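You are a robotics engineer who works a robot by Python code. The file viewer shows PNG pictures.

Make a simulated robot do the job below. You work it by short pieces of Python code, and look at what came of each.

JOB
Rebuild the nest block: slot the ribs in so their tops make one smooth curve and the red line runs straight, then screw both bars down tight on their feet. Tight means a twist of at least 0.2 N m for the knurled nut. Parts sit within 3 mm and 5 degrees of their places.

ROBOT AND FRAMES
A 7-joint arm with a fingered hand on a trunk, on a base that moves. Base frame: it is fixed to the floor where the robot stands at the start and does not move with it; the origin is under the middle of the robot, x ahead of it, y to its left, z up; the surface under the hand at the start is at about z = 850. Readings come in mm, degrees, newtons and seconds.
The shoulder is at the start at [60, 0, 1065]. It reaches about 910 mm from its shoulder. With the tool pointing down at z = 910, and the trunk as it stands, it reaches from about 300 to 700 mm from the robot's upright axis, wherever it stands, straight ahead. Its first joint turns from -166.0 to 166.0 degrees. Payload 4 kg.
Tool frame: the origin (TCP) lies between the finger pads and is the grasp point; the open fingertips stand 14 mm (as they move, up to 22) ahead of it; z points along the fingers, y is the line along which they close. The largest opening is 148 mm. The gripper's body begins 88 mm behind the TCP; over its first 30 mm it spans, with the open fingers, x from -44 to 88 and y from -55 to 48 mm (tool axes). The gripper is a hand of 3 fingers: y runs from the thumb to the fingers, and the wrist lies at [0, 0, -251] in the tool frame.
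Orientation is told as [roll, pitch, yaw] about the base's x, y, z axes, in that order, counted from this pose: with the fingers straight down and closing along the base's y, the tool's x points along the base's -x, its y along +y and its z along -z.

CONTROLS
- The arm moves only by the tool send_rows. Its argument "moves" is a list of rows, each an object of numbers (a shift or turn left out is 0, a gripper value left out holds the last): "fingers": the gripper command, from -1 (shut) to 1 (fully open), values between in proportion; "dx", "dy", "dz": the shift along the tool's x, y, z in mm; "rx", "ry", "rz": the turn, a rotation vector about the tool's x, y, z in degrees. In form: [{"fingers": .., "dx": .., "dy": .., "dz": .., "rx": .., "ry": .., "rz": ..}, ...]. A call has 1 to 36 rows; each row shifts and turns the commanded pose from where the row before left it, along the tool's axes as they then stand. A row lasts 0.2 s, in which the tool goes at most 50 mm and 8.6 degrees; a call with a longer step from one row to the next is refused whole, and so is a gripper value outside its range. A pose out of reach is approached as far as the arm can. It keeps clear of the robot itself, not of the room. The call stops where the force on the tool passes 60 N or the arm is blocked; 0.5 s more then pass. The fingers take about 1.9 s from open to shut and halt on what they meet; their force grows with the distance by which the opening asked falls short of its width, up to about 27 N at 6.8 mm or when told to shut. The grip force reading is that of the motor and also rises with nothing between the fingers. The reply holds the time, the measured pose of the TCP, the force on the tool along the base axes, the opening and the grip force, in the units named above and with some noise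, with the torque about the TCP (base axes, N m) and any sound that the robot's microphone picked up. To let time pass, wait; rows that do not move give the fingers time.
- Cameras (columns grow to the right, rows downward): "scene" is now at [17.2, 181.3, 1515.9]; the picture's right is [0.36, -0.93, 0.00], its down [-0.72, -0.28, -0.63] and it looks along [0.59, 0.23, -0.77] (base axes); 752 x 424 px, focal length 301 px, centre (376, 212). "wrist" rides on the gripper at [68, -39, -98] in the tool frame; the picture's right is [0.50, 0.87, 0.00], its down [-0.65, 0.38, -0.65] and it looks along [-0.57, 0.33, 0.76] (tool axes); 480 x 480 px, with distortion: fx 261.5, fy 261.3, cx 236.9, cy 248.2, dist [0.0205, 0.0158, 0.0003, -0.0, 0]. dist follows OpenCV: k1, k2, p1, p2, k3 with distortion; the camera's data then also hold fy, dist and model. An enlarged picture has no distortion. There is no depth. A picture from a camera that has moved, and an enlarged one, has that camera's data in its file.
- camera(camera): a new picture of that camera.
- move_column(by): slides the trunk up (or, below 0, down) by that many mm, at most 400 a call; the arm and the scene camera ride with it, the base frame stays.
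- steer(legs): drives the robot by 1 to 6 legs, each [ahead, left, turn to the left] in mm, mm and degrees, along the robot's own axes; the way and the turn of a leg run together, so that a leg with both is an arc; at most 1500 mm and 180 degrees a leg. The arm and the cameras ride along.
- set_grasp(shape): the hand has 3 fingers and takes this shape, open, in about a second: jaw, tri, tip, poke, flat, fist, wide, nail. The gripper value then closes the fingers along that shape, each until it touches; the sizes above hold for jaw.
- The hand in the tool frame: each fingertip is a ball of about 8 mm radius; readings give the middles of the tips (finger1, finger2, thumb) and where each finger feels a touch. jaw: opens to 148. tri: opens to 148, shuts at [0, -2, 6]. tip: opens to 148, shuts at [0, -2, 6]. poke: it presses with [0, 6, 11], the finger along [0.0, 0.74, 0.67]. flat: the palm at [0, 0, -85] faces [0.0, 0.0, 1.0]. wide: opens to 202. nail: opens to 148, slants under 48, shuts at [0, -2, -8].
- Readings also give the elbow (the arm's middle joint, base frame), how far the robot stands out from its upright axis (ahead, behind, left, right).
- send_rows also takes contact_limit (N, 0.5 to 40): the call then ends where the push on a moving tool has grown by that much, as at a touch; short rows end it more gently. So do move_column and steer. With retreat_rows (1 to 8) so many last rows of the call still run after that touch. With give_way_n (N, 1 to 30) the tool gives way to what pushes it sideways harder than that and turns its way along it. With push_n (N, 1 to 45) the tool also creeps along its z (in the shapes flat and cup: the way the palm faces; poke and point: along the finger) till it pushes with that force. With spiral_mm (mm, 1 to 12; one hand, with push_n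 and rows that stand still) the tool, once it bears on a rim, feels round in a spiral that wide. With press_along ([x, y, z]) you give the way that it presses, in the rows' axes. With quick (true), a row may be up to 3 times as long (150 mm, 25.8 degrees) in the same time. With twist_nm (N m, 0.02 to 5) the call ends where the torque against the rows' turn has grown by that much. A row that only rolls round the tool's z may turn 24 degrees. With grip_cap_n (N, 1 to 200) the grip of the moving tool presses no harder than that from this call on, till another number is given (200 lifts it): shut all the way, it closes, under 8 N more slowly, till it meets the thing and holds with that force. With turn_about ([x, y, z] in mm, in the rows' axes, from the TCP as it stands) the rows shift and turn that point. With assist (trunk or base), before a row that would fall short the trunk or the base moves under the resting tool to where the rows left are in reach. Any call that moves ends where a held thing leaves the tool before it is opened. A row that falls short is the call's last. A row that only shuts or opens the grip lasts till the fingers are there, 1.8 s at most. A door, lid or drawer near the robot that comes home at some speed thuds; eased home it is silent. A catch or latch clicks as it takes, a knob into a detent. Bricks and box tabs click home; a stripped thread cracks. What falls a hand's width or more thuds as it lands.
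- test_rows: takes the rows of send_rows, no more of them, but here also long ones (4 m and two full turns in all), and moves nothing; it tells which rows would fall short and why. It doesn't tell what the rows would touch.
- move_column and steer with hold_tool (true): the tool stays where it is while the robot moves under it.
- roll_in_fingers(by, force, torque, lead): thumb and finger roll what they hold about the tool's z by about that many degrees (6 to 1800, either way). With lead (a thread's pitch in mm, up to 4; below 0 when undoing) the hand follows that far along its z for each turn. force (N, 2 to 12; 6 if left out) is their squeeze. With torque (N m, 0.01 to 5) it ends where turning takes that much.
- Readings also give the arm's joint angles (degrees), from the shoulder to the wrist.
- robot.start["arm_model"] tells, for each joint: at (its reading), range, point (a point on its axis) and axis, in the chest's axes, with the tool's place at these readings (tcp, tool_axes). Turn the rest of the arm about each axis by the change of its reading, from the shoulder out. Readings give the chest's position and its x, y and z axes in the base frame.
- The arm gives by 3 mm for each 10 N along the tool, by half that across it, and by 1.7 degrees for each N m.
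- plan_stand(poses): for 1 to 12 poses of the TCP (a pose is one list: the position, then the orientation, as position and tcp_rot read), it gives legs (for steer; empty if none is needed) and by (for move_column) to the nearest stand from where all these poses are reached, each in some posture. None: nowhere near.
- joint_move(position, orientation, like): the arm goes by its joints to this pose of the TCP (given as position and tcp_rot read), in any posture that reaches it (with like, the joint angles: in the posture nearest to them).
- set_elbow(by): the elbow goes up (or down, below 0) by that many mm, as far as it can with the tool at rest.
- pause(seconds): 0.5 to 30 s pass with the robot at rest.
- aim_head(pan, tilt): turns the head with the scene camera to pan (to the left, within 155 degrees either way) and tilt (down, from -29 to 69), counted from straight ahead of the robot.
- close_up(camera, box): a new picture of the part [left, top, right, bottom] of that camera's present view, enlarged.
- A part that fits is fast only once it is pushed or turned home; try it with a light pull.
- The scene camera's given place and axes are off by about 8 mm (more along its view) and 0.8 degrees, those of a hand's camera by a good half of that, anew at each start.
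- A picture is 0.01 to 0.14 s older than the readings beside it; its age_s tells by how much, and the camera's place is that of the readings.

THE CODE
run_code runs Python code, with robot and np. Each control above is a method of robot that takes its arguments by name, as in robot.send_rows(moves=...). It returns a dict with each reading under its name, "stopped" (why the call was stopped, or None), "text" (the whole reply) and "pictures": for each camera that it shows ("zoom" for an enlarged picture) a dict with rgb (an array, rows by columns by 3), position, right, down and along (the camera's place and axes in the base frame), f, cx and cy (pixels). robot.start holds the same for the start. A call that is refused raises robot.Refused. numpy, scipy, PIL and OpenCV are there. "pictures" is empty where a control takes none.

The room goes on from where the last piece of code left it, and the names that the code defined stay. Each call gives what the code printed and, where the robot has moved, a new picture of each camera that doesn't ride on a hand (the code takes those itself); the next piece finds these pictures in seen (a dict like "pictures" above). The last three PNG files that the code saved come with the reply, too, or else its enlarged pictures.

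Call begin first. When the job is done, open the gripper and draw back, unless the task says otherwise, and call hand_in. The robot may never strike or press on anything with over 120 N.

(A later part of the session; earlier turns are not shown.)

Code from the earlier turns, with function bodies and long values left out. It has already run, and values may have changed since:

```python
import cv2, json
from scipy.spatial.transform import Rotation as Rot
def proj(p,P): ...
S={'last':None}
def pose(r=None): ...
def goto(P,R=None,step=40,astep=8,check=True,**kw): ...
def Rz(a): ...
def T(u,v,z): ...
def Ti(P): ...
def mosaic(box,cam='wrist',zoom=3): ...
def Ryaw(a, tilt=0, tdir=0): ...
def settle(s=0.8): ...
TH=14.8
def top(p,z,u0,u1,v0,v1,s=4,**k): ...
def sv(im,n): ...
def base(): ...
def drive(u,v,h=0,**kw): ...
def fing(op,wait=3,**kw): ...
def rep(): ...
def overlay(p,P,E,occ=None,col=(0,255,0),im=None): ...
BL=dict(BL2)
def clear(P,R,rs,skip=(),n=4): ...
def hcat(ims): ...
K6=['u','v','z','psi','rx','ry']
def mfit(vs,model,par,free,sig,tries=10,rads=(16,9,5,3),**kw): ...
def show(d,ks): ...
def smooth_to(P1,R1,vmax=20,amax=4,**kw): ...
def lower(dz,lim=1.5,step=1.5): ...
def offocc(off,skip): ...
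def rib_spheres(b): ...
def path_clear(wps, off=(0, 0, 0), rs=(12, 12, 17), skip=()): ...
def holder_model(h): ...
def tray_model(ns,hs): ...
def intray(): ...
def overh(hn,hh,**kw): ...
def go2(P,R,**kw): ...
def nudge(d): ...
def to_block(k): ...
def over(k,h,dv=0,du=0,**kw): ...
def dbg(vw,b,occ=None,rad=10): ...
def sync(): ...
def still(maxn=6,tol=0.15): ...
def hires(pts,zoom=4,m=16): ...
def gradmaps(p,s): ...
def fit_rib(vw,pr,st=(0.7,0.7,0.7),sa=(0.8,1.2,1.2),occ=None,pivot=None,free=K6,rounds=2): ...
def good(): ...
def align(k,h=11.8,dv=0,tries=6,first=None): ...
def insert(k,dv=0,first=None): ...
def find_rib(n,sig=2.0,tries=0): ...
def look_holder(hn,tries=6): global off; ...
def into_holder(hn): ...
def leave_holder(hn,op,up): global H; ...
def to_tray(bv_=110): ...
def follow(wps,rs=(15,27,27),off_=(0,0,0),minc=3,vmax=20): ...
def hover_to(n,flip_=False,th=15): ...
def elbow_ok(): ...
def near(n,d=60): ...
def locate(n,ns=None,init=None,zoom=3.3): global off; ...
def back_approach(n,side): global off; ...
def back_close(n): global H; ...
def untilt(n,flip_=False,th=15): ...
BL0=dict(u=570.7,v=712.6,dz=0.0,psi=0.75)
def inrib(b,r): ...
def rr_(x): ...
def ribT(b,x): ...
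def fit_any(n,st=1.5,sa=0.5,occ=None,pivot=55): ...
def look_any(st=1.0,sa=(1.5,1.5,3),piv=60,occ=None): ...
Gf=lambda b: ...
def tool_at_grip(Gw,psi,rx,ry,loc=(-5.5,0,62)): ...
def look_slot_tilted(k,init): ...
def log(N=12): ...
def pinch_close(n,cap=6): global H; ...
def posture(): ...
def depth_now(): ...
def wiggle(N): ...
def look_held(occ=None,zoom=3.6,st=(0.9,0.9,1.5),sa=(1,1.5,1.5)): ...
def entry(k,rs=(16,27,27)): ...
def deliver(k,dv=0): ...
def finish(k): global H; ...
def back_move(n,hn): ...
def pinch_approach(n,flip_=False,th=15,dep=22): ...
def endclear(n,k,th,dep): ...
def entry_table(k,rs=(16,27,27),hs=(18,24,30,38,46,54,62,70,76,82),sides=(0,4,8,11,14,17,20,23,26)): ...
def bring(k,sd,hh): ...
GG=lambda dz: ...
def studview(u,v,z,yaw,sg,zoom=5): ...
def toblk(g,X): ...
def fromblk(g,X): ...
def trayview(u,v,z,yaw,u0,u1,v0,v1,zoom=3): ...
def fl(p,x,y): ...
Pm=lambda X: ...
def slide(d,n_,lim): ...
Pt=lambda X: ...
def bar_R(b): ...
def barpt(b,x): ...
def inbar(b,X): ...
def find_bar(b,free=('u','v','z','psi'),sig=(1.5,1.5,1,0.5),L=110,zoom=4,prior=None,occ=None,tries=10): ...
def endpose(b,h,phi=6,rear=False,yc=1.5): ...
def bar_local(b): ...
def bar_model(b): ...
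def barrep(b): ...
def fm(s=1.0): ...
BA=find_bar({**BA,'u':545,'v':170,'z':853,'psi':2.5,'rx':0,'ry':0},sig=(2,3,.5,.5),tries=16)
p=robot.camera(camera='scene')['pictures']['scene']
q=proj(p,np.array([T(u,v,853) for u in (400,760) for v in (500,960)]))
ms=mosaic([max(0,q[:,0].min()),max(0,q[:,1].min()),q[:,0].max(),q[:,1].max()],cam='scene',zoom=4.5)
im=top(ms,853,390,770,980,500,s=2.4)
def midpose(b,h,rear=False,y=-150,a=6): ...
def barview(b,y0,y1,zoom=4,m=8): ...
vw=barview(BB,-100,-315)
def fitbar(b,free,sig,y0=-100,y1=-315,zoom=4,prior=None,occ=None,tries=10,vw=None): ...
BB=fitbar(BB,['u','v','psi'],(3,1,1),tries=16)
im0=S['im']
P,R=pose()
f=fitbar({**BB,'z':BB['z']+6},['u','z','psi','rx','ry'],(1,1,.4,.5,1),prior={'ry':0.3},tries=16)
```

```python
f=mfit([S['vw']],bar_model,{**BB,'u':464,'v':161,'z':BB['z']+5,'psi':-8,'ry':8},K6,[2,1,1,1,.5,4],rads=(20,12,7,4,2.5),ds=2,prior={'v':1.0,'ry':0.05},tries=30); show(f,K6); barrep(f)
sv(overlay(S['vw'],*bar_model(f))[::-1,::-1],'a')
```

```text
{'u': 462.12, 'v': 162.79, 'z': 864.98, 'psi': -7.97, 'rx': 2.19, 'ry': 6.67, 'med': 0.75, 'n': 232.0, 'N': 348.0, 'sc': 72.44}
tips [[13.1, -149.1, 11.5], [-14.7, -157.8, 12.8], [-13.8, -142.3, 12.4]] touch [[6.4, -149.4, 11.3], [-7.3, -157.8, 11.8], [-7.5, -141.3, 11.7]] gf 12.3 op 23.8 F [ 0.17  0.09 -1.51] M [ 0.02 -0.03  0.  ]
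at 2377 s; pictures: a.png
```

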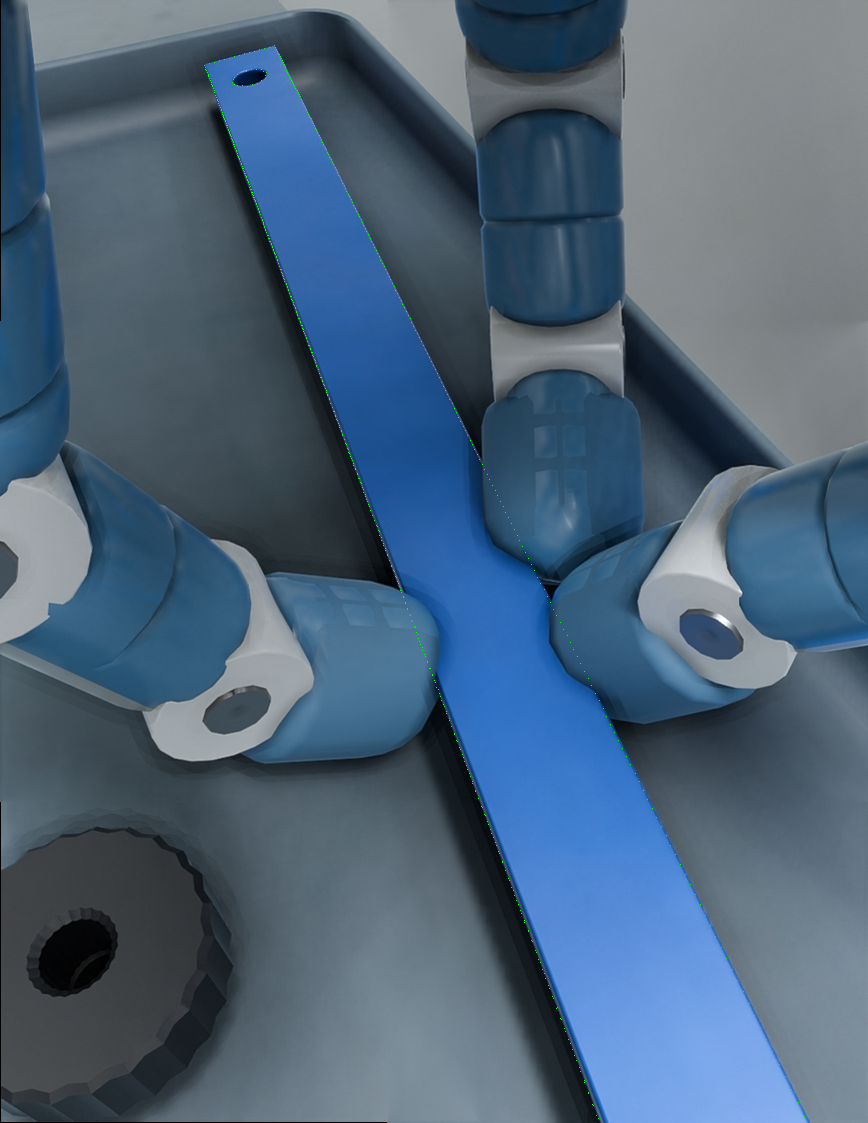

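```python
P,R=pose(); c=T(*barpt(f,[0,-150,6])); D=Rz(9.5)
smooth_to(c+D@(P-c)+T(3,0,0),D@R,vmax=4,amax=1.5); st=lower(9,lim=2,step=1); fing(38,4); still(); rep()
P,R=pose(); goto(P+[0,0,25],R,step=4); still()
BB=fitbar({**BB,'u':442,'psi':1.5},['u','v','psi'],(4,2,2),tries=30); sv(S['im'],'a')
```

```text
lowered 5.4 stop stopped in row 8: the force on the tool changed by as much as was asked; the commanded pose now lies on the row's line, as far along as the tool got F [ 0.22  0.1  -0.83]
36.8 gf 0.0 F [-0.2  0.   0.2] tips [[466.7, 14.9, 862.5], [430.8, -14.5, 862.2], [422.0, 32.0, 862.8]] touch [None, None, None]
{'u': 449.18, 'v': 163.39, 'z': 851.9, 'psi': 3.18, 'rx': 0.07, 'ry': 0.0, 'med': 0.49, 'n': 76.0, 'N': 107.0, 'sc': 33.69}
at 2388 s; pictures: scene, a.png
```

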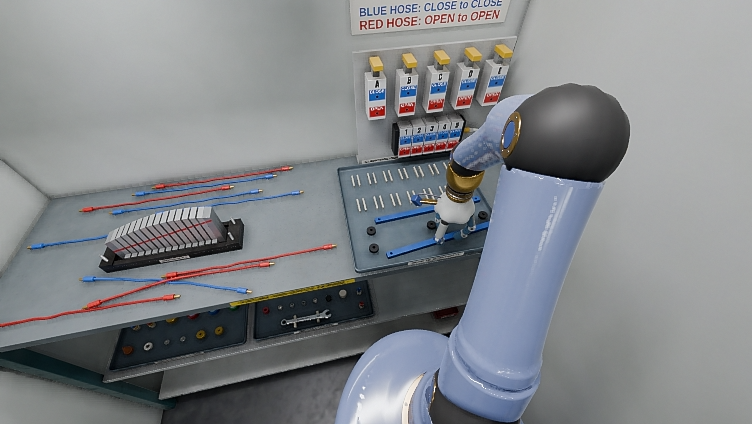

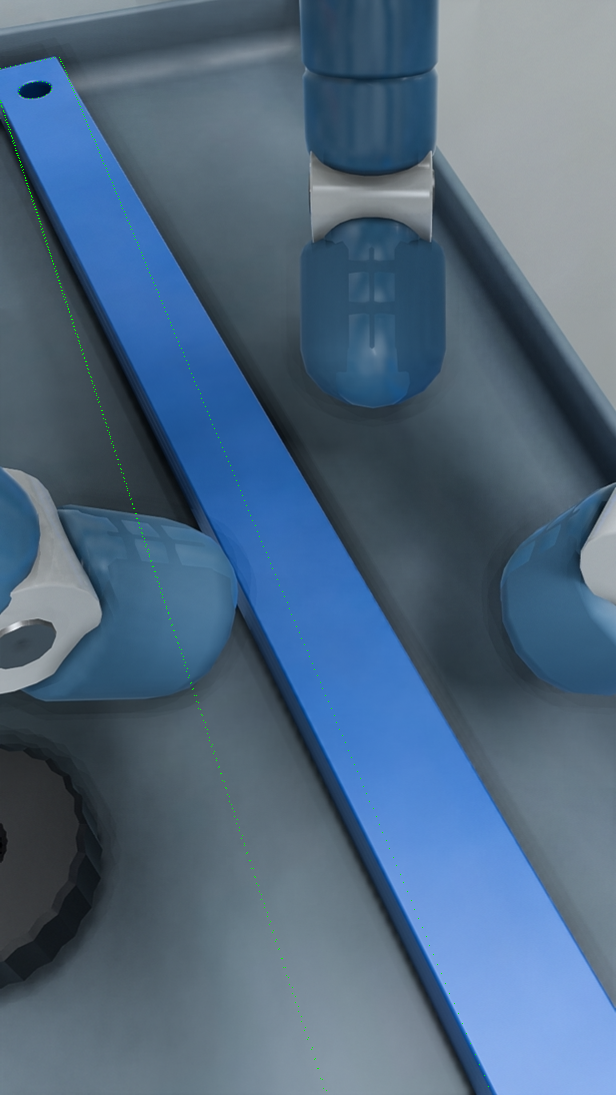

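```python
P,R=pose(); smooth_to(P+[0,0,40],R); fing(140,3,grip_cap_n=200)
go2(T(480,30,1040),Ryaw(-30),vmax=25,amax=7); still(); print(S['last']['joint angles'])
ov=hires([T(a,b,865) for a in (400,590) for b in (-160,240)],zoom=2.5,m=2); sv(top(ov,865.3,390,600,260,-170,s=3),'a')
```

```text
[37.8, 17.1, 28.1, 97.4, -9.0, 67.5, -69.0]
at 2398 s; pictures: scene, a.png
```

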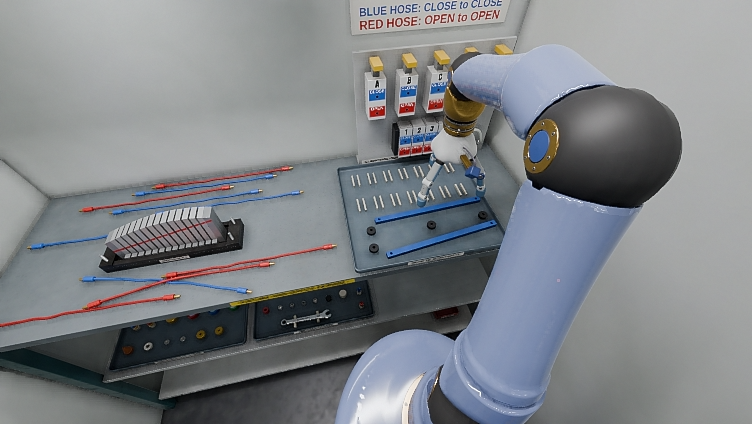

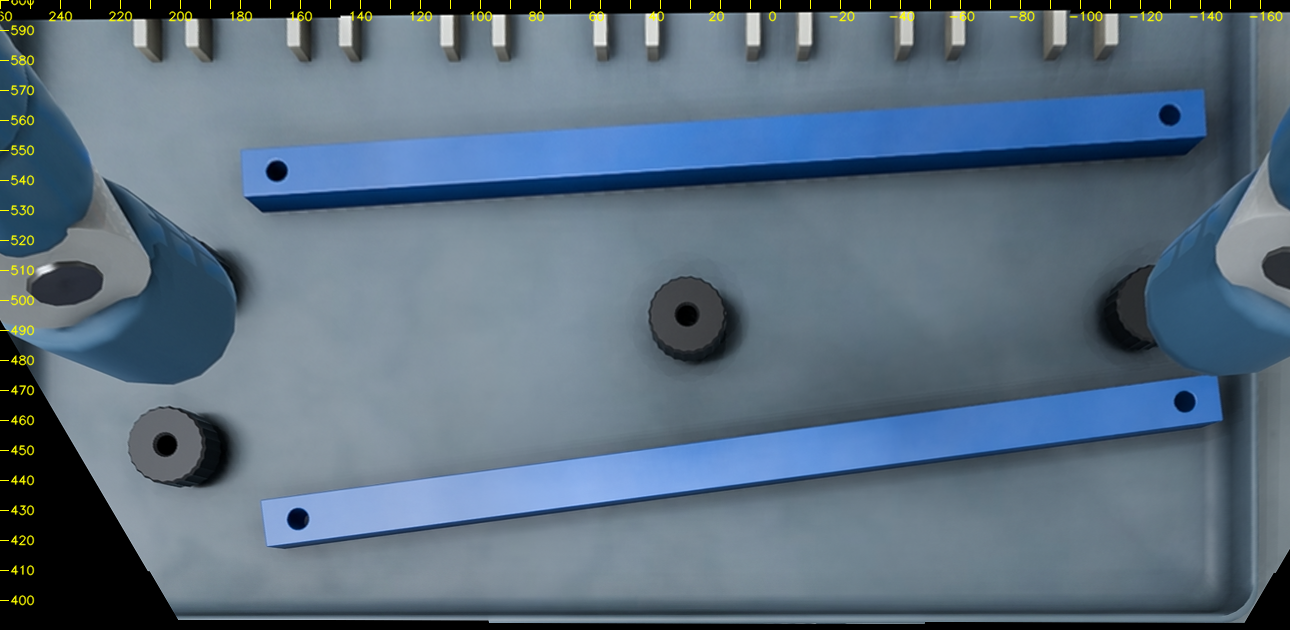

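```python
BB={**BB,'u':427.3,'v':160.7,'z':853,'psi':7.5,'rx':0,'ry':0}
def sidepose(b,h,y,yaw0=-90,a=5.0):
    # thumb single on the -u side when yaw0=-90
    R=Ryaw(b['psi']+yaw0); X=barpt(b,[a if yaw0==-90 else -a,y,h]); return T(*X)-R@np.array([0,0,6.]),R
go2(*sidepose(BB,70,-65),vmax=25,amax=6); fing(32,4); go2(*sidepose(BB,28,-65),vmax=12); still(); print(S['last']['joint angles'])
BB=fitbar(BB,['u','v','z','psi'],(1.5,1.5,.5,.5),y0=14,y1=-250,zoom=3,prior={'z':0.8},tries=14); barrep(BB); sv(S['im'],'a')
```

```text
[24.7, 22.6, 20.4, 119.9, -12.0, 39.6, -4.9]
{'u': 427.56, 'v': 161.65, 'z': 852.61, 'psi': 7.65, 'rx': 0.0, 'ry': 0.0, 'med': 0.24, 'n': 374.0, 'N': 432.0, 'sc': 101.87}
tips [[18.9, -47.0, 29.3], [18.8, -87.2, 28.4], [-17.2, -67.2, 29.1]] touch [None, None, None] gf 0.1 op 31.8 F [ 0.05 -0.    0.02] M [ 0.01  0.01 -0.02]
at 2408 s; pictures: scene, a.png
```

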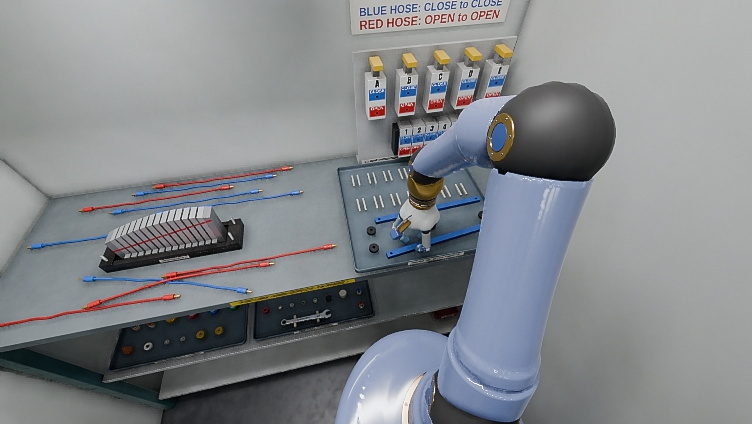

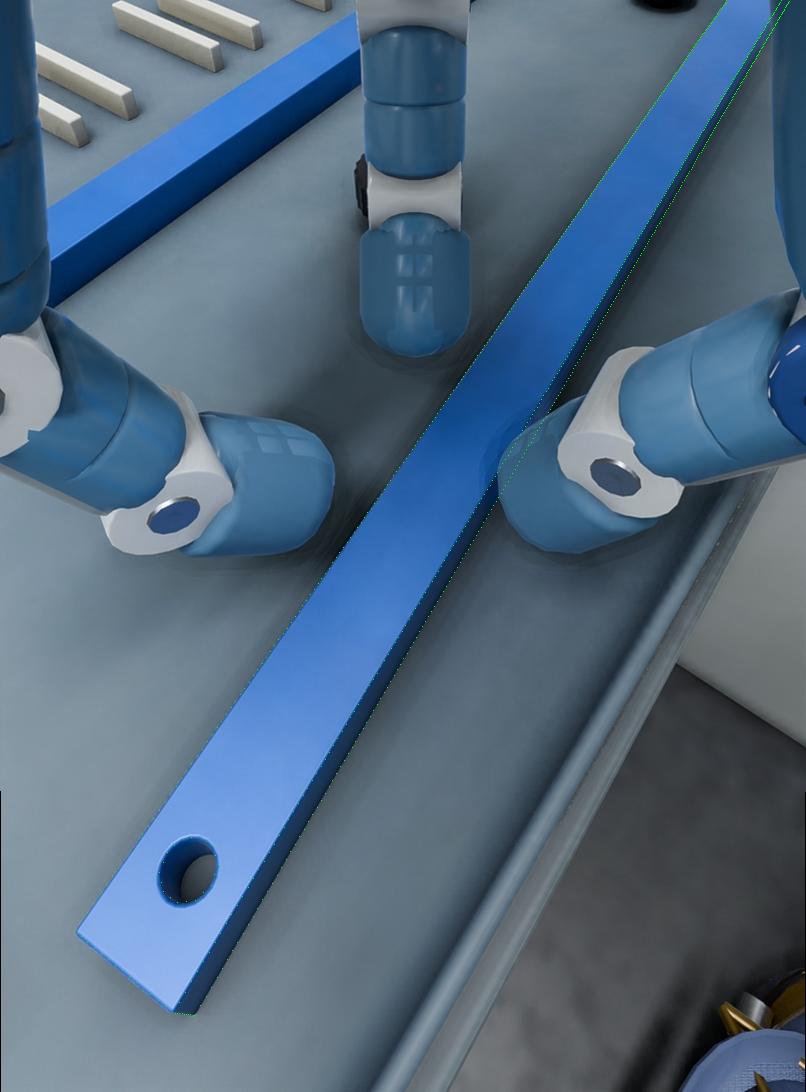

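```python
go2(*sidepose(BB,15,-65),vmax=6); still(); st=lower(8,lim=2,step=1); still()
fing(26,2,grip_cap_n=6); fing(8,6,grip_cap_n=6); settle(1); still()
BB=fitbar(BB,['u','v','psi'],(2,1,.7),y0=14,y1=-250,zoom=3,tries=14); barrep(BB)
P,R=pose(); goto(P+[0,0,6],R,step=1.5); fm(); still(); barrep({**BB,'z':BB['z']+7.5,'rx':1.4})
P,R=pose(); goto(P+[0,0,13],R,step=1.5); fm(); still()
BB=fitbar({**BB,'z':BB['z']+24,'rx':4.4},K6,(2,1,1,.7,.5,2),y0=14,y1=-250,zoom=3,tries=20,prior={'ry':0.1}); barrep(BB); sv(S['im'],'a')
```

```text
lowered 4.9 stop stopped in row 7: the force on the tool changed by as much as was asked; the commanded pose now lies on the row's line, as far along as the tool got F [-0.33 -0.05  0.77]
{'u': 423.5, 'v': 161.12, 'z': 852.61, 'psi': 7.9, 'rx': 0.0, 'ry': 0.0, 'med': 0.28, 'n': 315.0, 'N': 379.0, 'sc': 92.08}
tips [[15.5, -52.9, 12.7], [15.3, -79.2, 13.3], [-12.6, -64.9, 11.6]] touch [[10.5, -53.0, 13.1], [9.4, -79.2, 12.9], [-6.0, -65.5, 12.1]] gf 6.2 op 24.1 F [ 0.57 -0.04  0.08] M [ 0.   -0.02  0.04]
F [-0.12 -0.03 -1.23] M [ 0.02 -0.01  0.04] gf 5.6 op 24.2 z 874.5
tips [[16.0, -53.6, 12.9], [15.8, -77.2, 12.4], [-11.6, -64.9, 10.7]] touch [[9.8, -53.3, 12.2], [9.8, -76.9, 12.2], [-6.0, -65.5, 11.1]] gf 6.1 op 24.3 F [ 0.04 -0.07 -1.23] M [0.02 0.   0.03]
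F [-0.03  0.01 -1.26] M [0.   0.01 0.03] gf 5.9 op 24.2 z 887.6
{'u': 424.09, 'v': 162.33, 'z': 876.42, 'psi': 7.85, 'rx': 4.27, 'ry': -0.53, 'med': 0.17, 'n': 348.0, 'N': 399.0, 'sc': 96.61}
tips [[15.5, -53.3, 13.2], [15.6, -77.0, 13.5], [-12.1, -65.1, 11.6]] touch [[10.3, -54.0, 13.2], [9.9, -77.1, 13.9], [-6.0, -65.3, 12.0]] gf 5.6 op 24.0 F [ 0.59 -0.4  -0.82] M [0.03 0.   0.01]
at 2425 s; pictures: scene, a.png
```

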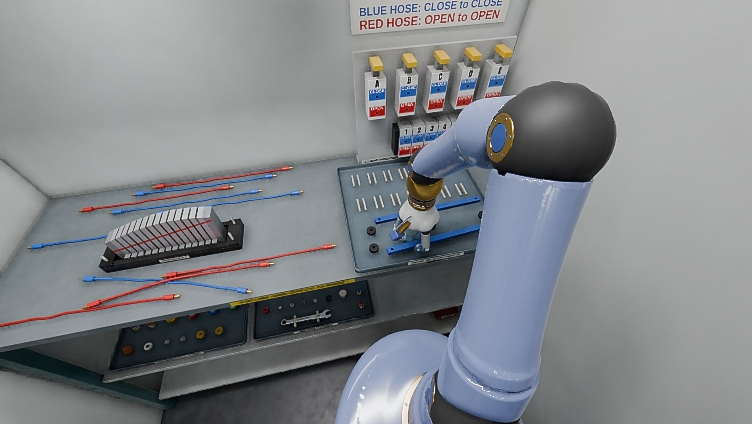

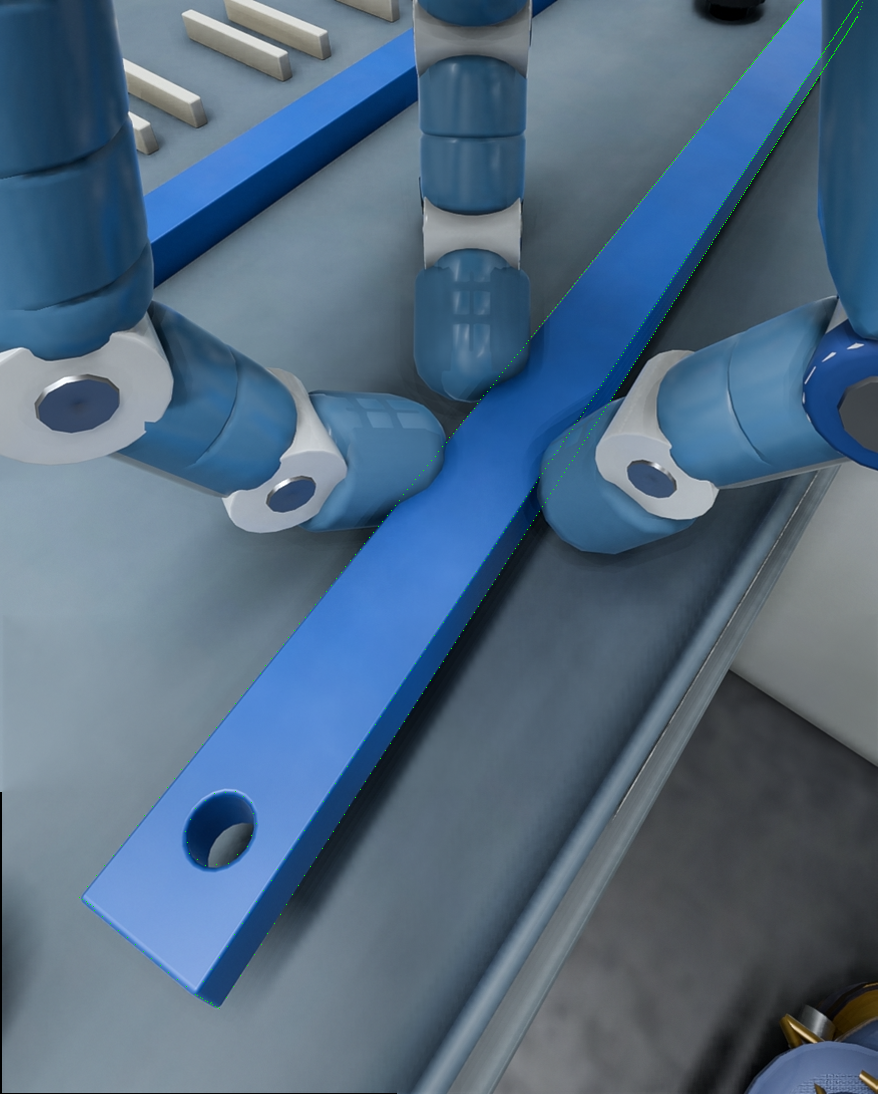

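```python
def bar_tool(b,b2):
    P,R=pose(); D=Rz(TH)@bar_R(b2)@bar_R(b).T@Rz(-TH)
    return T(b2['u'],b2['v'],b2['z'])+D@(P-T(b['u'],b['v'],b['z'])),D@R
b2={**BB,'u':449,'v':220,'psi':2.0,'z':877}
smooth_to(*bar_tool(BB,b2),vmax=5,amax=1); still()
BB=fitbar(b2,K6,(2,1,1,.7,.5,2),y0=14,y1=-250,zoom=3,tries=20,prior={'ry':0.1}); barrep(BB)
sv(hcat([S['im'],top(S['wp'],870.5,410,530,260,150,s=5)]),'a')
```

```text
{'u': 454.38, 'v': 220.26, 'z': 871.81, 'psi': 2.12, 'rx': 5.2, 'ry': -16.03, 'med': 0.34, 'n': 375.0, 'N': 413.0, 'sc': 99.97}
tips [[15.3, -52.7, 13.5], [15.5, -76.9, 14.6], [-11.7, -64.9, 19.7]] touch [[9.3, -53.2, 15.1], [9.5, -77.4, 16.6], [-6.6, -65.0, 18.8]] gf 6.4 op 23.5 F [ 0.3  -0.06 -1.04] M [ 0.03  0.02 -0.02]
at 2430 s; pictures: scene, a.png
```

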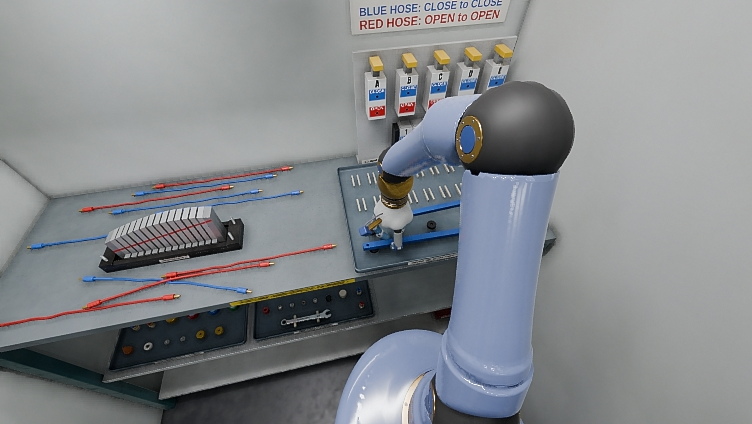

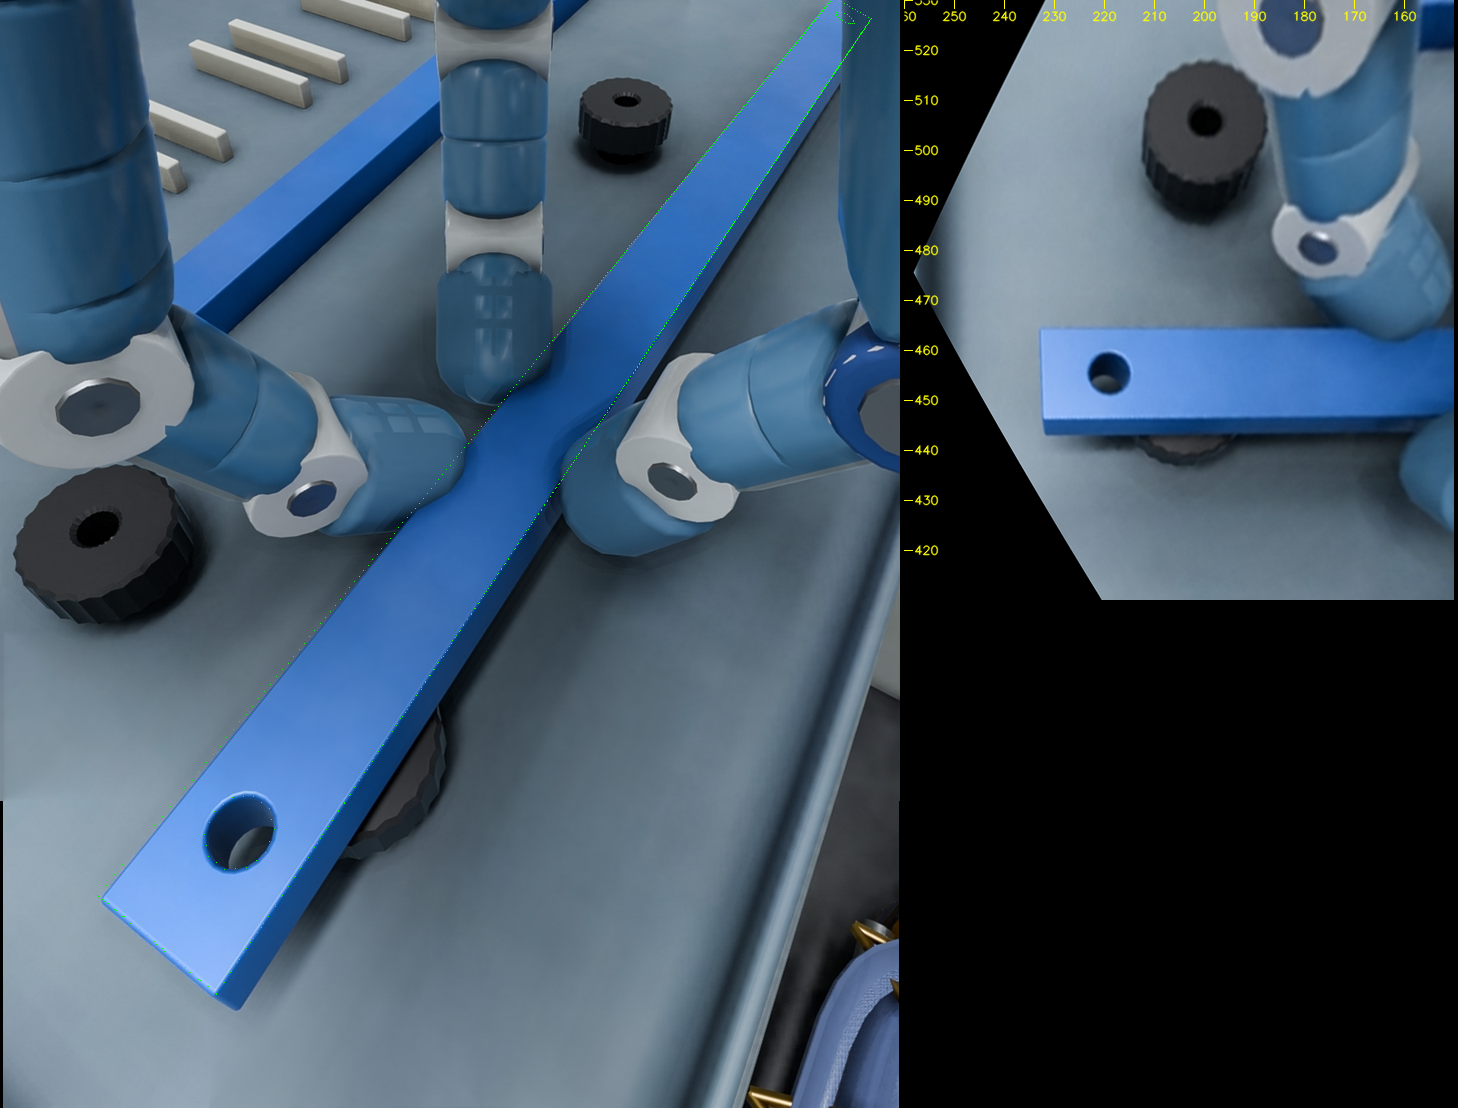

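```python
st=lower(6,lim=1.0,step=0.8); fm(); fing(34,4); still(); rep()
P,R=pose(); goto(P+[0,0,24],R,step=4); still()
BB=fitbar({**b2,'z':871.5,'rx':3.5,'ry':0},K6[:5],(1.5,1,.7,.5,.2),y0=14,y1=-250,zoom=3,tries=16,prior={'rx':1,'z':0.5}); im0=S['im']
def sidepose(b,h,y,yaw0=-90,a=5.0,rx=None):
    R=Rz(TH)@Rz(b['psi'])@Rot.from_euler('x',b['rx'] if rx is None else rx,degrees=True).as_matrix()@Rz(-TH)@Ryaw(yaw0); X=barpt(b,[a if yaw0==-90 else -a,y,h]); return T(*X)-R@np.array([0,0,6.]),R
go2(*sidepose(BB,30,-150),vmax=12); still()
BB=fitbar(BB,K6[:5],(1.5,1,.7,.3,.2),y0=-90,y1=-315,zoom=4,tries=12,prior={'rx':2,'z':0.5,'v':0.5}); barrep(BB); sv(hcat([im0,S['im']]),'a'); sv(S['wp']['rgb'][::-1,::-1],'b')
```

```text
lowered 2.1 stop stopped in row 7: the force on the tool changed by as much as was asked; the commanded pose now lies on the row's line, as far along as the tool got F [ 0.11  0.15 -0.64]
F [-0.21 -0.57 -0.87] M [ 0.01  0.02 -0.01] gf 6.0 op 24.8 z 884.9
33.6 gf 0.2 F [-0.2  0.1 -0.1] tips [[470.0, 175.1, 878.6], [471.0, 132.9, 878.7], [433.9, 152.1, 878.5]] touch [None, None, None]
{'u': 449.5, 'v': 219.9, 'z': 872.52, 'psi': 1.81, 'rx': 3.46, 'ry': 0.0, 'med': 0.26, 'n': 391.0, 'N': 451.0, 'sc': 105.9}
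{'u': 448.49, 'v': 222.06, 'z': 871.16, 'psi': 1.94, 'rx': 3.61, 'ry': 0.0, 'med': 0.44, 'n': 352.0, 'N': 391.0, 'sc': 80.55}
tips [[16.8, -129.5, 30.7], [18.5, -173.9, 31.0], [-20.0, -152.5, 30.6]] touch [None, None, None] gf 0.1 op 34.3 F [ 0.37  0.17 -0.02] M [-0.02 -0.01  0.  ]
at 2442 s; pictures: scene, a.png, b.png
```

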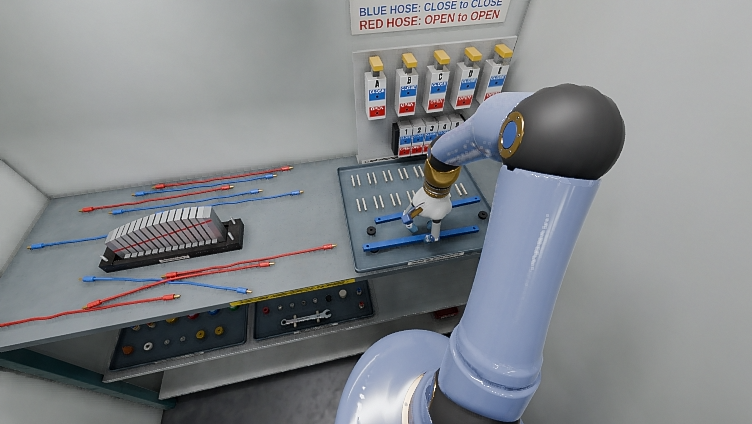

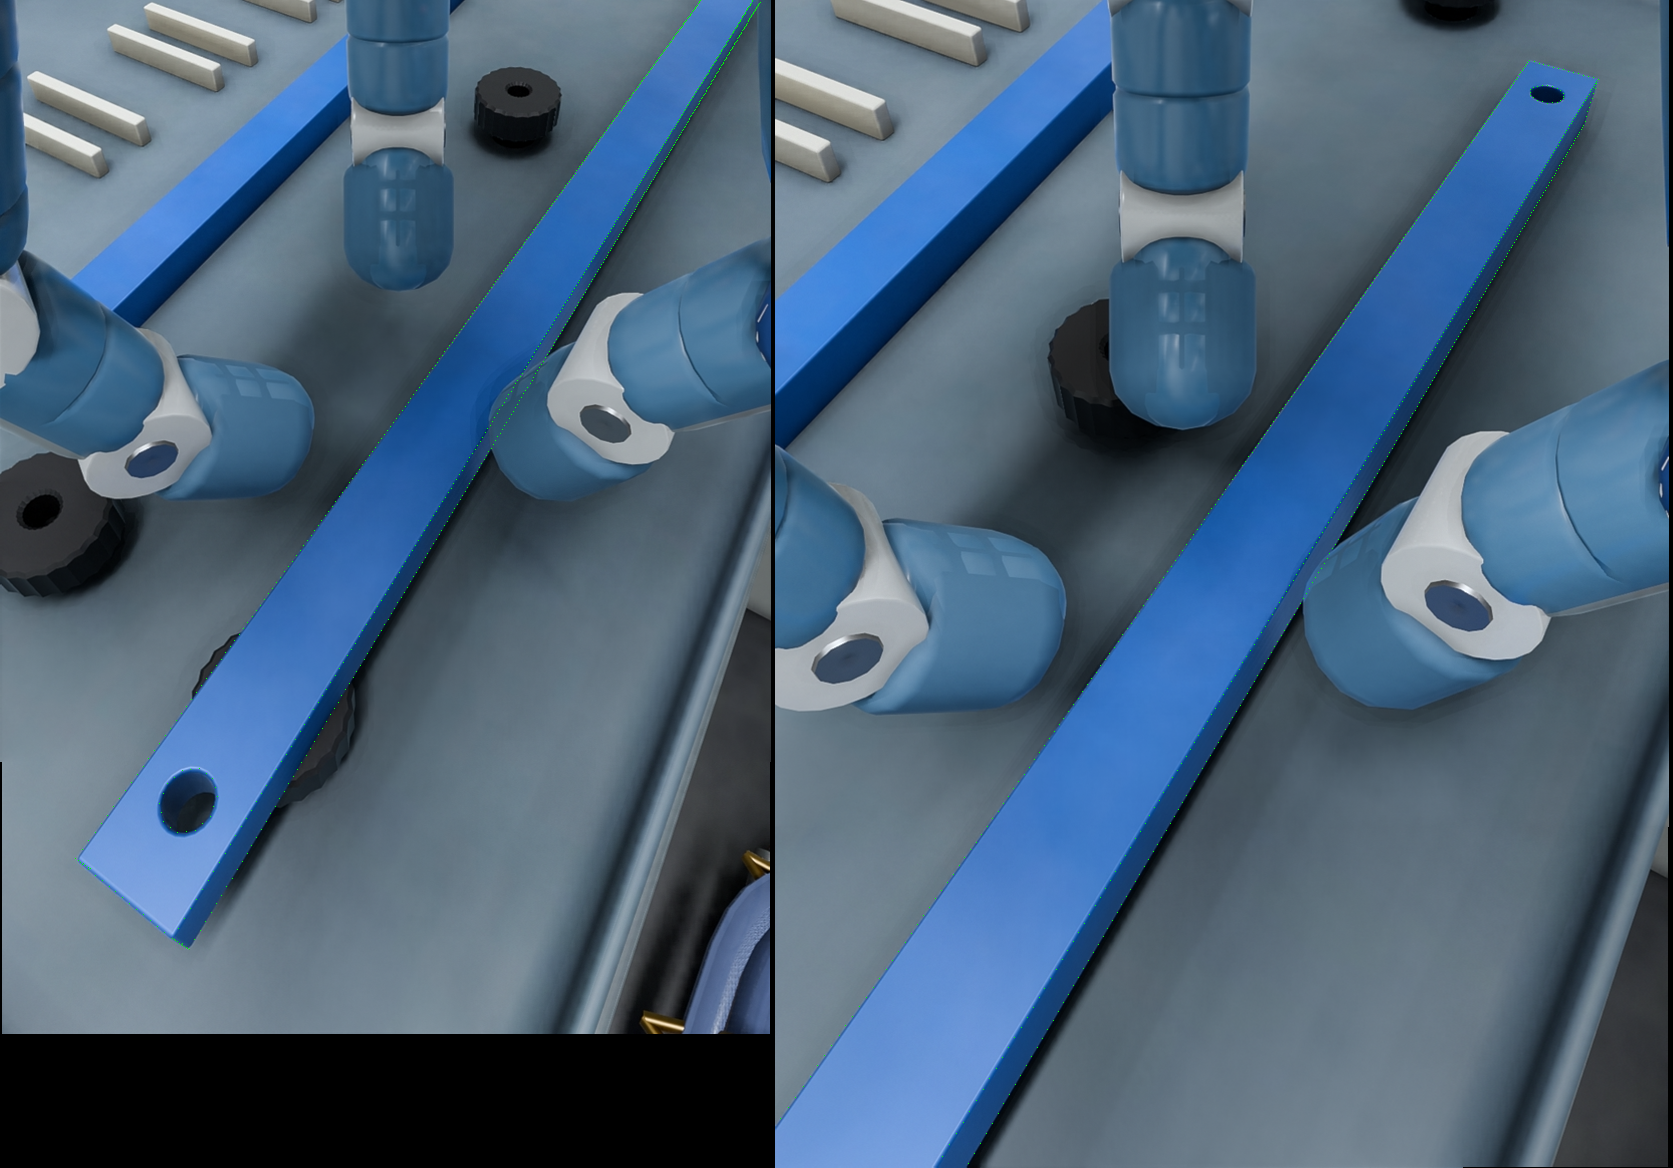

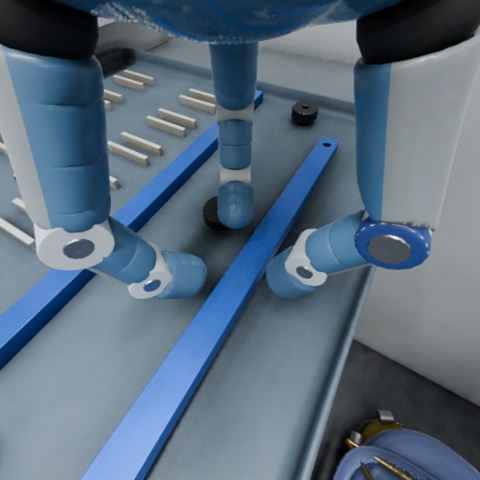

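```python
BB={**BB,'v':220.8,'z':871.8}
fing(31,3); P,R=sidepose(BB,20,-150,a=5.3); smooth_to(P,R,vmax=5); still(); barrep(BB)
P,R=sidepose(BB,4.5,-150,a=5.3); r=goto(P,R,step=2,contact_limit=1.5); still()
BB=fitbar(BB,K6[:5],(1,1,.7,.3,.2),y0=-90,y1=-315,tries=10,prior={'rx':2,'z':0.7,'v':0.7}); barrep(BB)
if not r['stopped']:
    fing(26,2,grip_cap_n=6); fing(8,6,grip_cap_n=6); settle(1); still()
    BB=fitbar(BB,K6[:5],(2,1,.5,.7,.2),y0=-90,y1=-315,tries=16,prior={'rx':2,'z':0.7,'v':1}); barrep(BB); im0=S['im']
    P,R=pose(); goto(P+[0,0,7],R,step=1.5); fm(2); still()
    BB=fitbar({**BB,'z':BB['z']+7},K6,(2,.5,1,.8,.6,1),y0=-90,y1=-315,tries=24,prior={'ry':0.4,'v':1.5}); barrep(BB); sv(hcat([im0,S['im']]),'a')
```

```text
tips [[16.8, -130.6, 19.5], [16.9, -170.1, 19.9], [-18.9, -150.1, 19.6]] touch [None, None, None] gf 0.1 op 30.1 F [0.03 0.49 0.09] M [-0.05  0.   -0.02]
{'u': 448.18, 'v': 221.62, 'z': 871.28, 'psi': 2.02, 'rx': 3.65, 'ry': 0.0, 'med': 0.46, 'n': 336.0, 'N': 379.0, 'sc': 78.39}
tips [[17.3, -130.1, 4.5], [17.4, -169.6, 4.6], [-18.4, -149.6, 4.4]] touch [None, [28.9, -185.6, 11.7], None] gf 0.1 op 30.1 F [-0.11  0.21  0.47] M [-0.01 -0.01  0.01]
{'u': 447.82, 'v': 221.72, 'z': 869.7, 'psi': 1.62, 'rx': 3.31, 'ry': 0.0, 'med': 0.29, 'n': 297.0, 'N': 329.0, 'sc': 69.26}
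tips [[15.4, -135.5, 7.4], [15.2, -163.2, 6.7], [-12.8, -149.2, 6.3]] touch [[9.3, -135.8, 7.6], [9.7, -163.3, 7.2], [-7.1, -150.1, 6.3]] gf 6.0 op 25.7 F [ 1.07 -0.32  0.72] M [-0.01 -0.01  0.01]
F [-0.12  0.02 -1.64] M [-0.02 -0.03  0.  ] gf 6.0 op 25.1 z 879.3
{'u': 447.3, 'v': 221.69, 'z': 879.54, 'psi': 2.03, 'rx': 4.11, 'ry': 0.33, 'med': 0.25, 'n': 327.0, 'N': 341.0, 'sc': 75.37}
tips [[15.8, -135.6, 7.5], [15.0, -163.5, 7.4], [-12.5, -149.0, 6.4]] touch [[9.2, -135.3, 7.9], [9.4, -163.7, 8.0], [-6.6, -149.6, 6.2]] gf 6.0 op 25.1 F [-0.28  0.01 -1.71] M [-0.05 -0.01  0.01]
at 2456 s; pictures: scene
```

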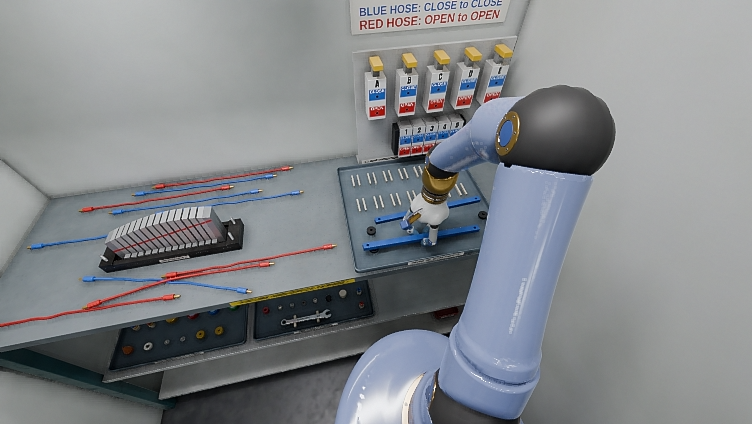

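```python
def bar_from(X,Rn,b,y=0):
    # X: table position of bar point (0,y,0); Rn: rotation
    ps,rx,ry=Rot.from_matrix(Rn).as_euler('ZXY',degrees=True); o=np.array(X)-Rn@np.array([0,y,0.])
    return {**b,'u':o[0],'v':o[1],'z':o[2],'psi':ps,'rx':rx,'ry':ry}
def barcarry(b,r0,r1):
    P0,Ra=pose(r0); P1,Rb=pose(r1); D=Rz(-TH)@Rb@Ra.T@Rz(TH)
    return bar_from(Ti(P1)+D@(np.array([b['u'],b['v'],b['z']])-Ti(P0)),D@bar_R(b),b)
HB=dict(b=BB,r=S['last'],y=-150)
def barnow(): return barcarry(HB['b'],HB['r'],S['last'])
def bar_at(X,y,psi,rx=0,ry=0): 
    b={**HB['b'],'psi':psi,'rx':rx,'ry':ry}; return bar_from(X,bar_R(b),b,y)
def bar_go(X,y,psi,rx=0,ry=0): return bar_tool(barnow(),bar_at(X,y,psi,rx,ry))
def dev(b,d,y):
    # bar pose displaced by d about grip point
    Rn=bar_R(b)@Rot.from_rotvec(np.radians([d['ax'],d['ay'],d['az']])).as_matrix(); X=barpt(b,[d['dx'],y+d['dy'],6+d['dz_']])-Rn@np.array([0,0,6.]); return bar_from(X,Rn,b,y)
DK=['dx','dy','dz_','ax','ay','az']
def look_bar(y0=-90,y1=-315,zoom=4,occ=None,tries=10,sig=(.4,.2,.4,.4,.6,.4),extra=(),vw=None,prior=None):
    if vw is None:
        if 'raw' not in S['last']: still()
        b=barnow(); vw=hires([T(*barpt(b,[x,y,z])) for x in (-14,14) for y in (y0,y1) for z in (0,12)]+list(extra),zoom=zoom,m=8)
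    b=barnow(); y=HB['y']
    d=mfit([vw],lambda d: bar_model(dev(b,d,y)),{k:0. for k in DK},DK,sig,rads=(12,7,4,2.5),ds=2,prior=prior or {'dx':0.5,'dy':3,'dz_':1.5,'ay':0.6},occ=occ,tries=tries)
    f=dev(b,d,y); HB.update(b=f,r=S['last'])
    print('bar',np.array([f[k] for k in K6]),'far',barpt(f,[0,-300,0]),'jump',np.array([d[k] for k in DK]),'n %d/%d'%(d['n'],d['N']))
    S['im']=overlay(vw,*bar_model(f),occ=occ)[::-1,::-1]; S['vw']=vw; return f
c=barpt(BB,[0,-150,0])
smooth_to(*bar_go([c[0],c[1],c[2]+14],-150,2,3),vmax=4,amax=1); smooth_to(*bar_go([c[0]+25,c[1]+20,905],-150,2,0),vmax=5,amax=1); still(); f=look_bar(); barrep(f)
sv(S['im'],'a')
```

```text
bar [474.07 242.27 904.54   1.79   0.02   0.24] far [483.43 -57.58 904.42] jump [ 0.21 -0.36 -0.85 -0.11  0.34  0.02] n 322/343
tips [[15.5, -135.2, 8.5], [14.8, -163.1, 8.3], [-12.7, -148.7, 7.2]] touch [[9.2, -136.4, 8.5], [9.3, -163.7, 8.0], [-6.6, -149.9, 7.2]] gf 6.1 op 25.1 F [-0.36 -0.12 -1.55] M [ 0.01 -0.01 -0.06]
at 2462 s; pictures: scene, a.png
```

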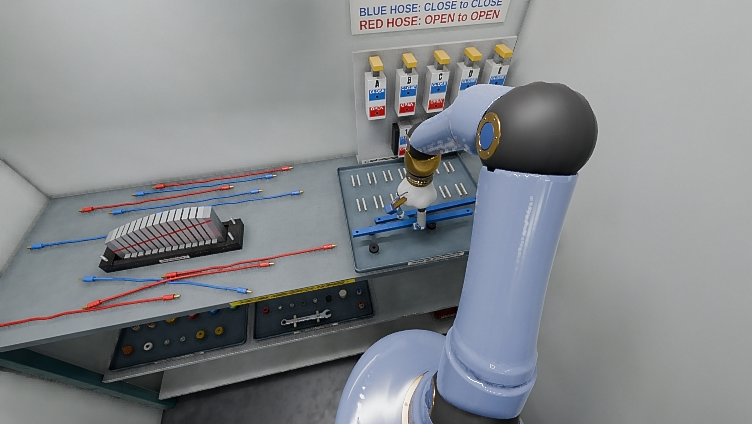

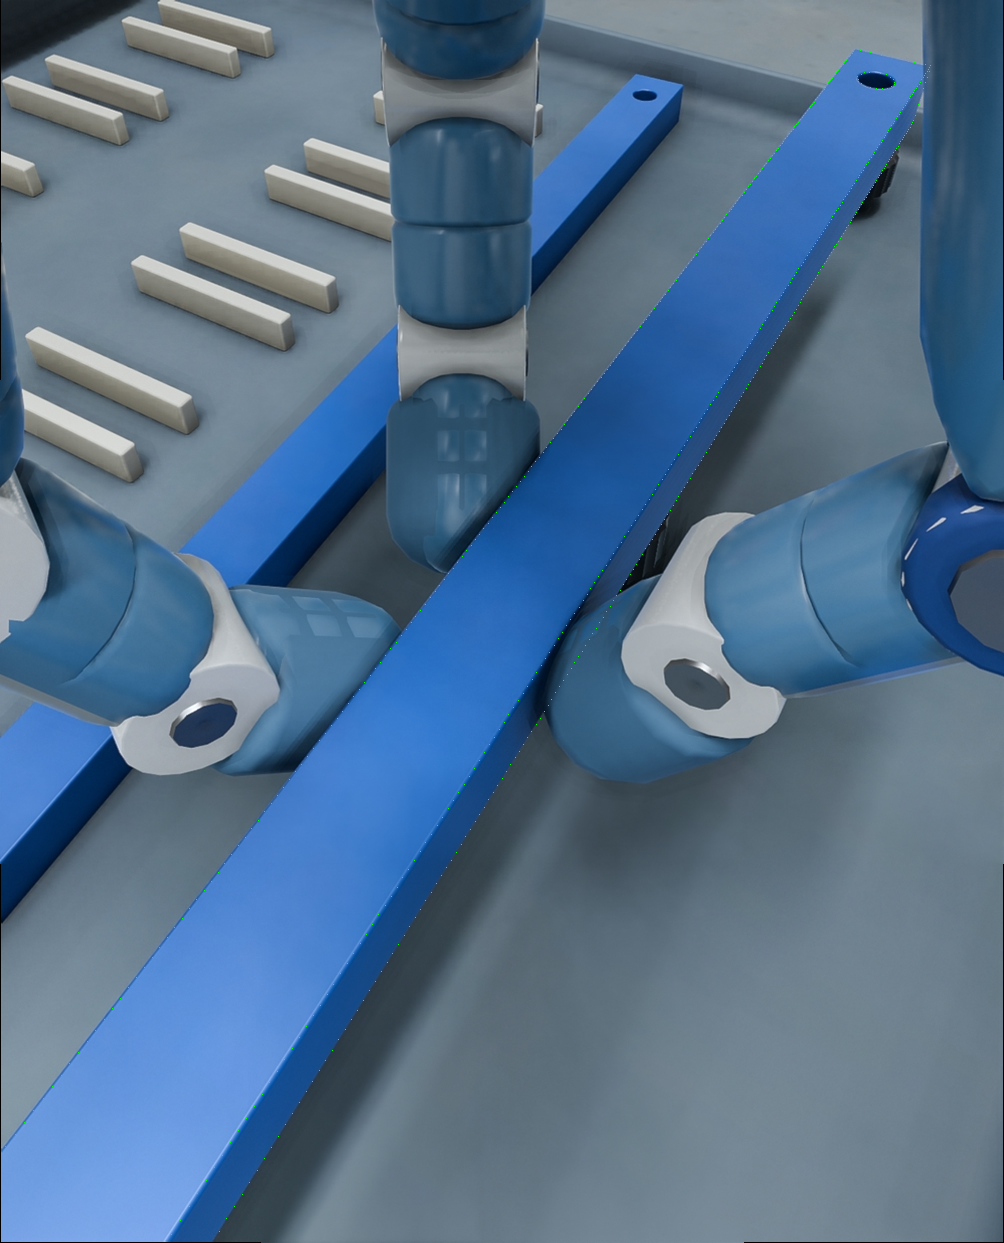

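```python
B0={**BL,**BL0}
def stud(du,sg,g=None,z=906): return fromblk(g or B0,[du,sg*149.7,z])
print([round(np.hypot(t[0],t[1]),1) for t in S['last']['fingertips']])
for al in (18,20,21,22,23,24):
    s_=stud(-27,-1); row=[]
    for zz in (910,879.3):
        P,R=bar_go([s_[0],s_[1],zz],-300,0.75+al); row+=[clear(P,R,[16,16,20],n=1)[0],clear(P,R,[22,22,22],n=1)[0]]
    print(al,row,barpt(bar_at([s_[0],s_[1],879],-300,0.75+al),[0,12,0]).round(0))
b=barnow(); c=barpt(b,[0,-150,0]); smooth_to(*bar_go([465,base()[0][1]+5,912],-150,0.75,0),vmax=8); still(); look_bar()
r=drive(0,697); still(); print(base(),r['stopped']); f=look_bar(); barrep(f)
```

```text
[np.float64(16.4), np.float64(15.8), np.float64(19.9)]
18 [(1.6, 'f1', 10), (-2.2, 'f1', 10), (1.6, 'f1', 10), (-2.2, 'f1', 10)] [445. 858. 879.]
20 [(5.6, 'f1', 10), (1.6, 'f1', 10), (5.6, 'f1', 10), (1.6, 'f1', 10)] [435. 854. 879.]
21 [(7.5, 'f1', 10), (3.5, 'f1', 10), (7.5, 'f1', 10), (3.5, 'f1', 10)] [430. 852. 879.]
22 [(9.5, 'f1', 10), (5.4, 'f1', 10), (9.5, 'f1', 10), (5.4, 'f1', 10)] [425. 850. 879.]
23 [(11.5, 'f1', 10), (7.3, 'f1', 10), (11.5, 'f1', 10), (7.3, 'f1', 10)] [420. 848. 879.]
24 [(13.4, 'f1', 10), (9.2, 'f1', 10), (13.4, 'f1', 10), (9.2, 'f1', 10)] [415. 846. 879.]
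bar [460.14 305.51 912.63   1.07   0.27  -0.15] far [465.74   5.57 911.23] jump [-0.14 -0.23  0.5   0.35 -0.21 -0.15] n 311/330
(array([ -5.01, 695.87]), -1.200000000000001) None
bar [459.42 850.11 912.46   1.05   0.39   0.31] far [464.93 550.17 910.43] jump [-0.03 -0.15  0.02  0.09  0.36  0.01] n 315/331
tips [[15.7, -134.8, 7.9], [15.0, -162.7, 7.9], [-12.6, -148.3, 6.6]] touch [[8.8, -134.5, 8.0], [9.7, -162.8, 7.0], [-6.2, -148.8, 5.6]] gf 5.8 op 25.0 F [-0.14 -0.01 -1.64] M [-0.03 -0.01 -0.01]
at 2471 s; pictures: scene, 5453_zoom.png, 5454_zoom.png, 5455_zoom.png
```

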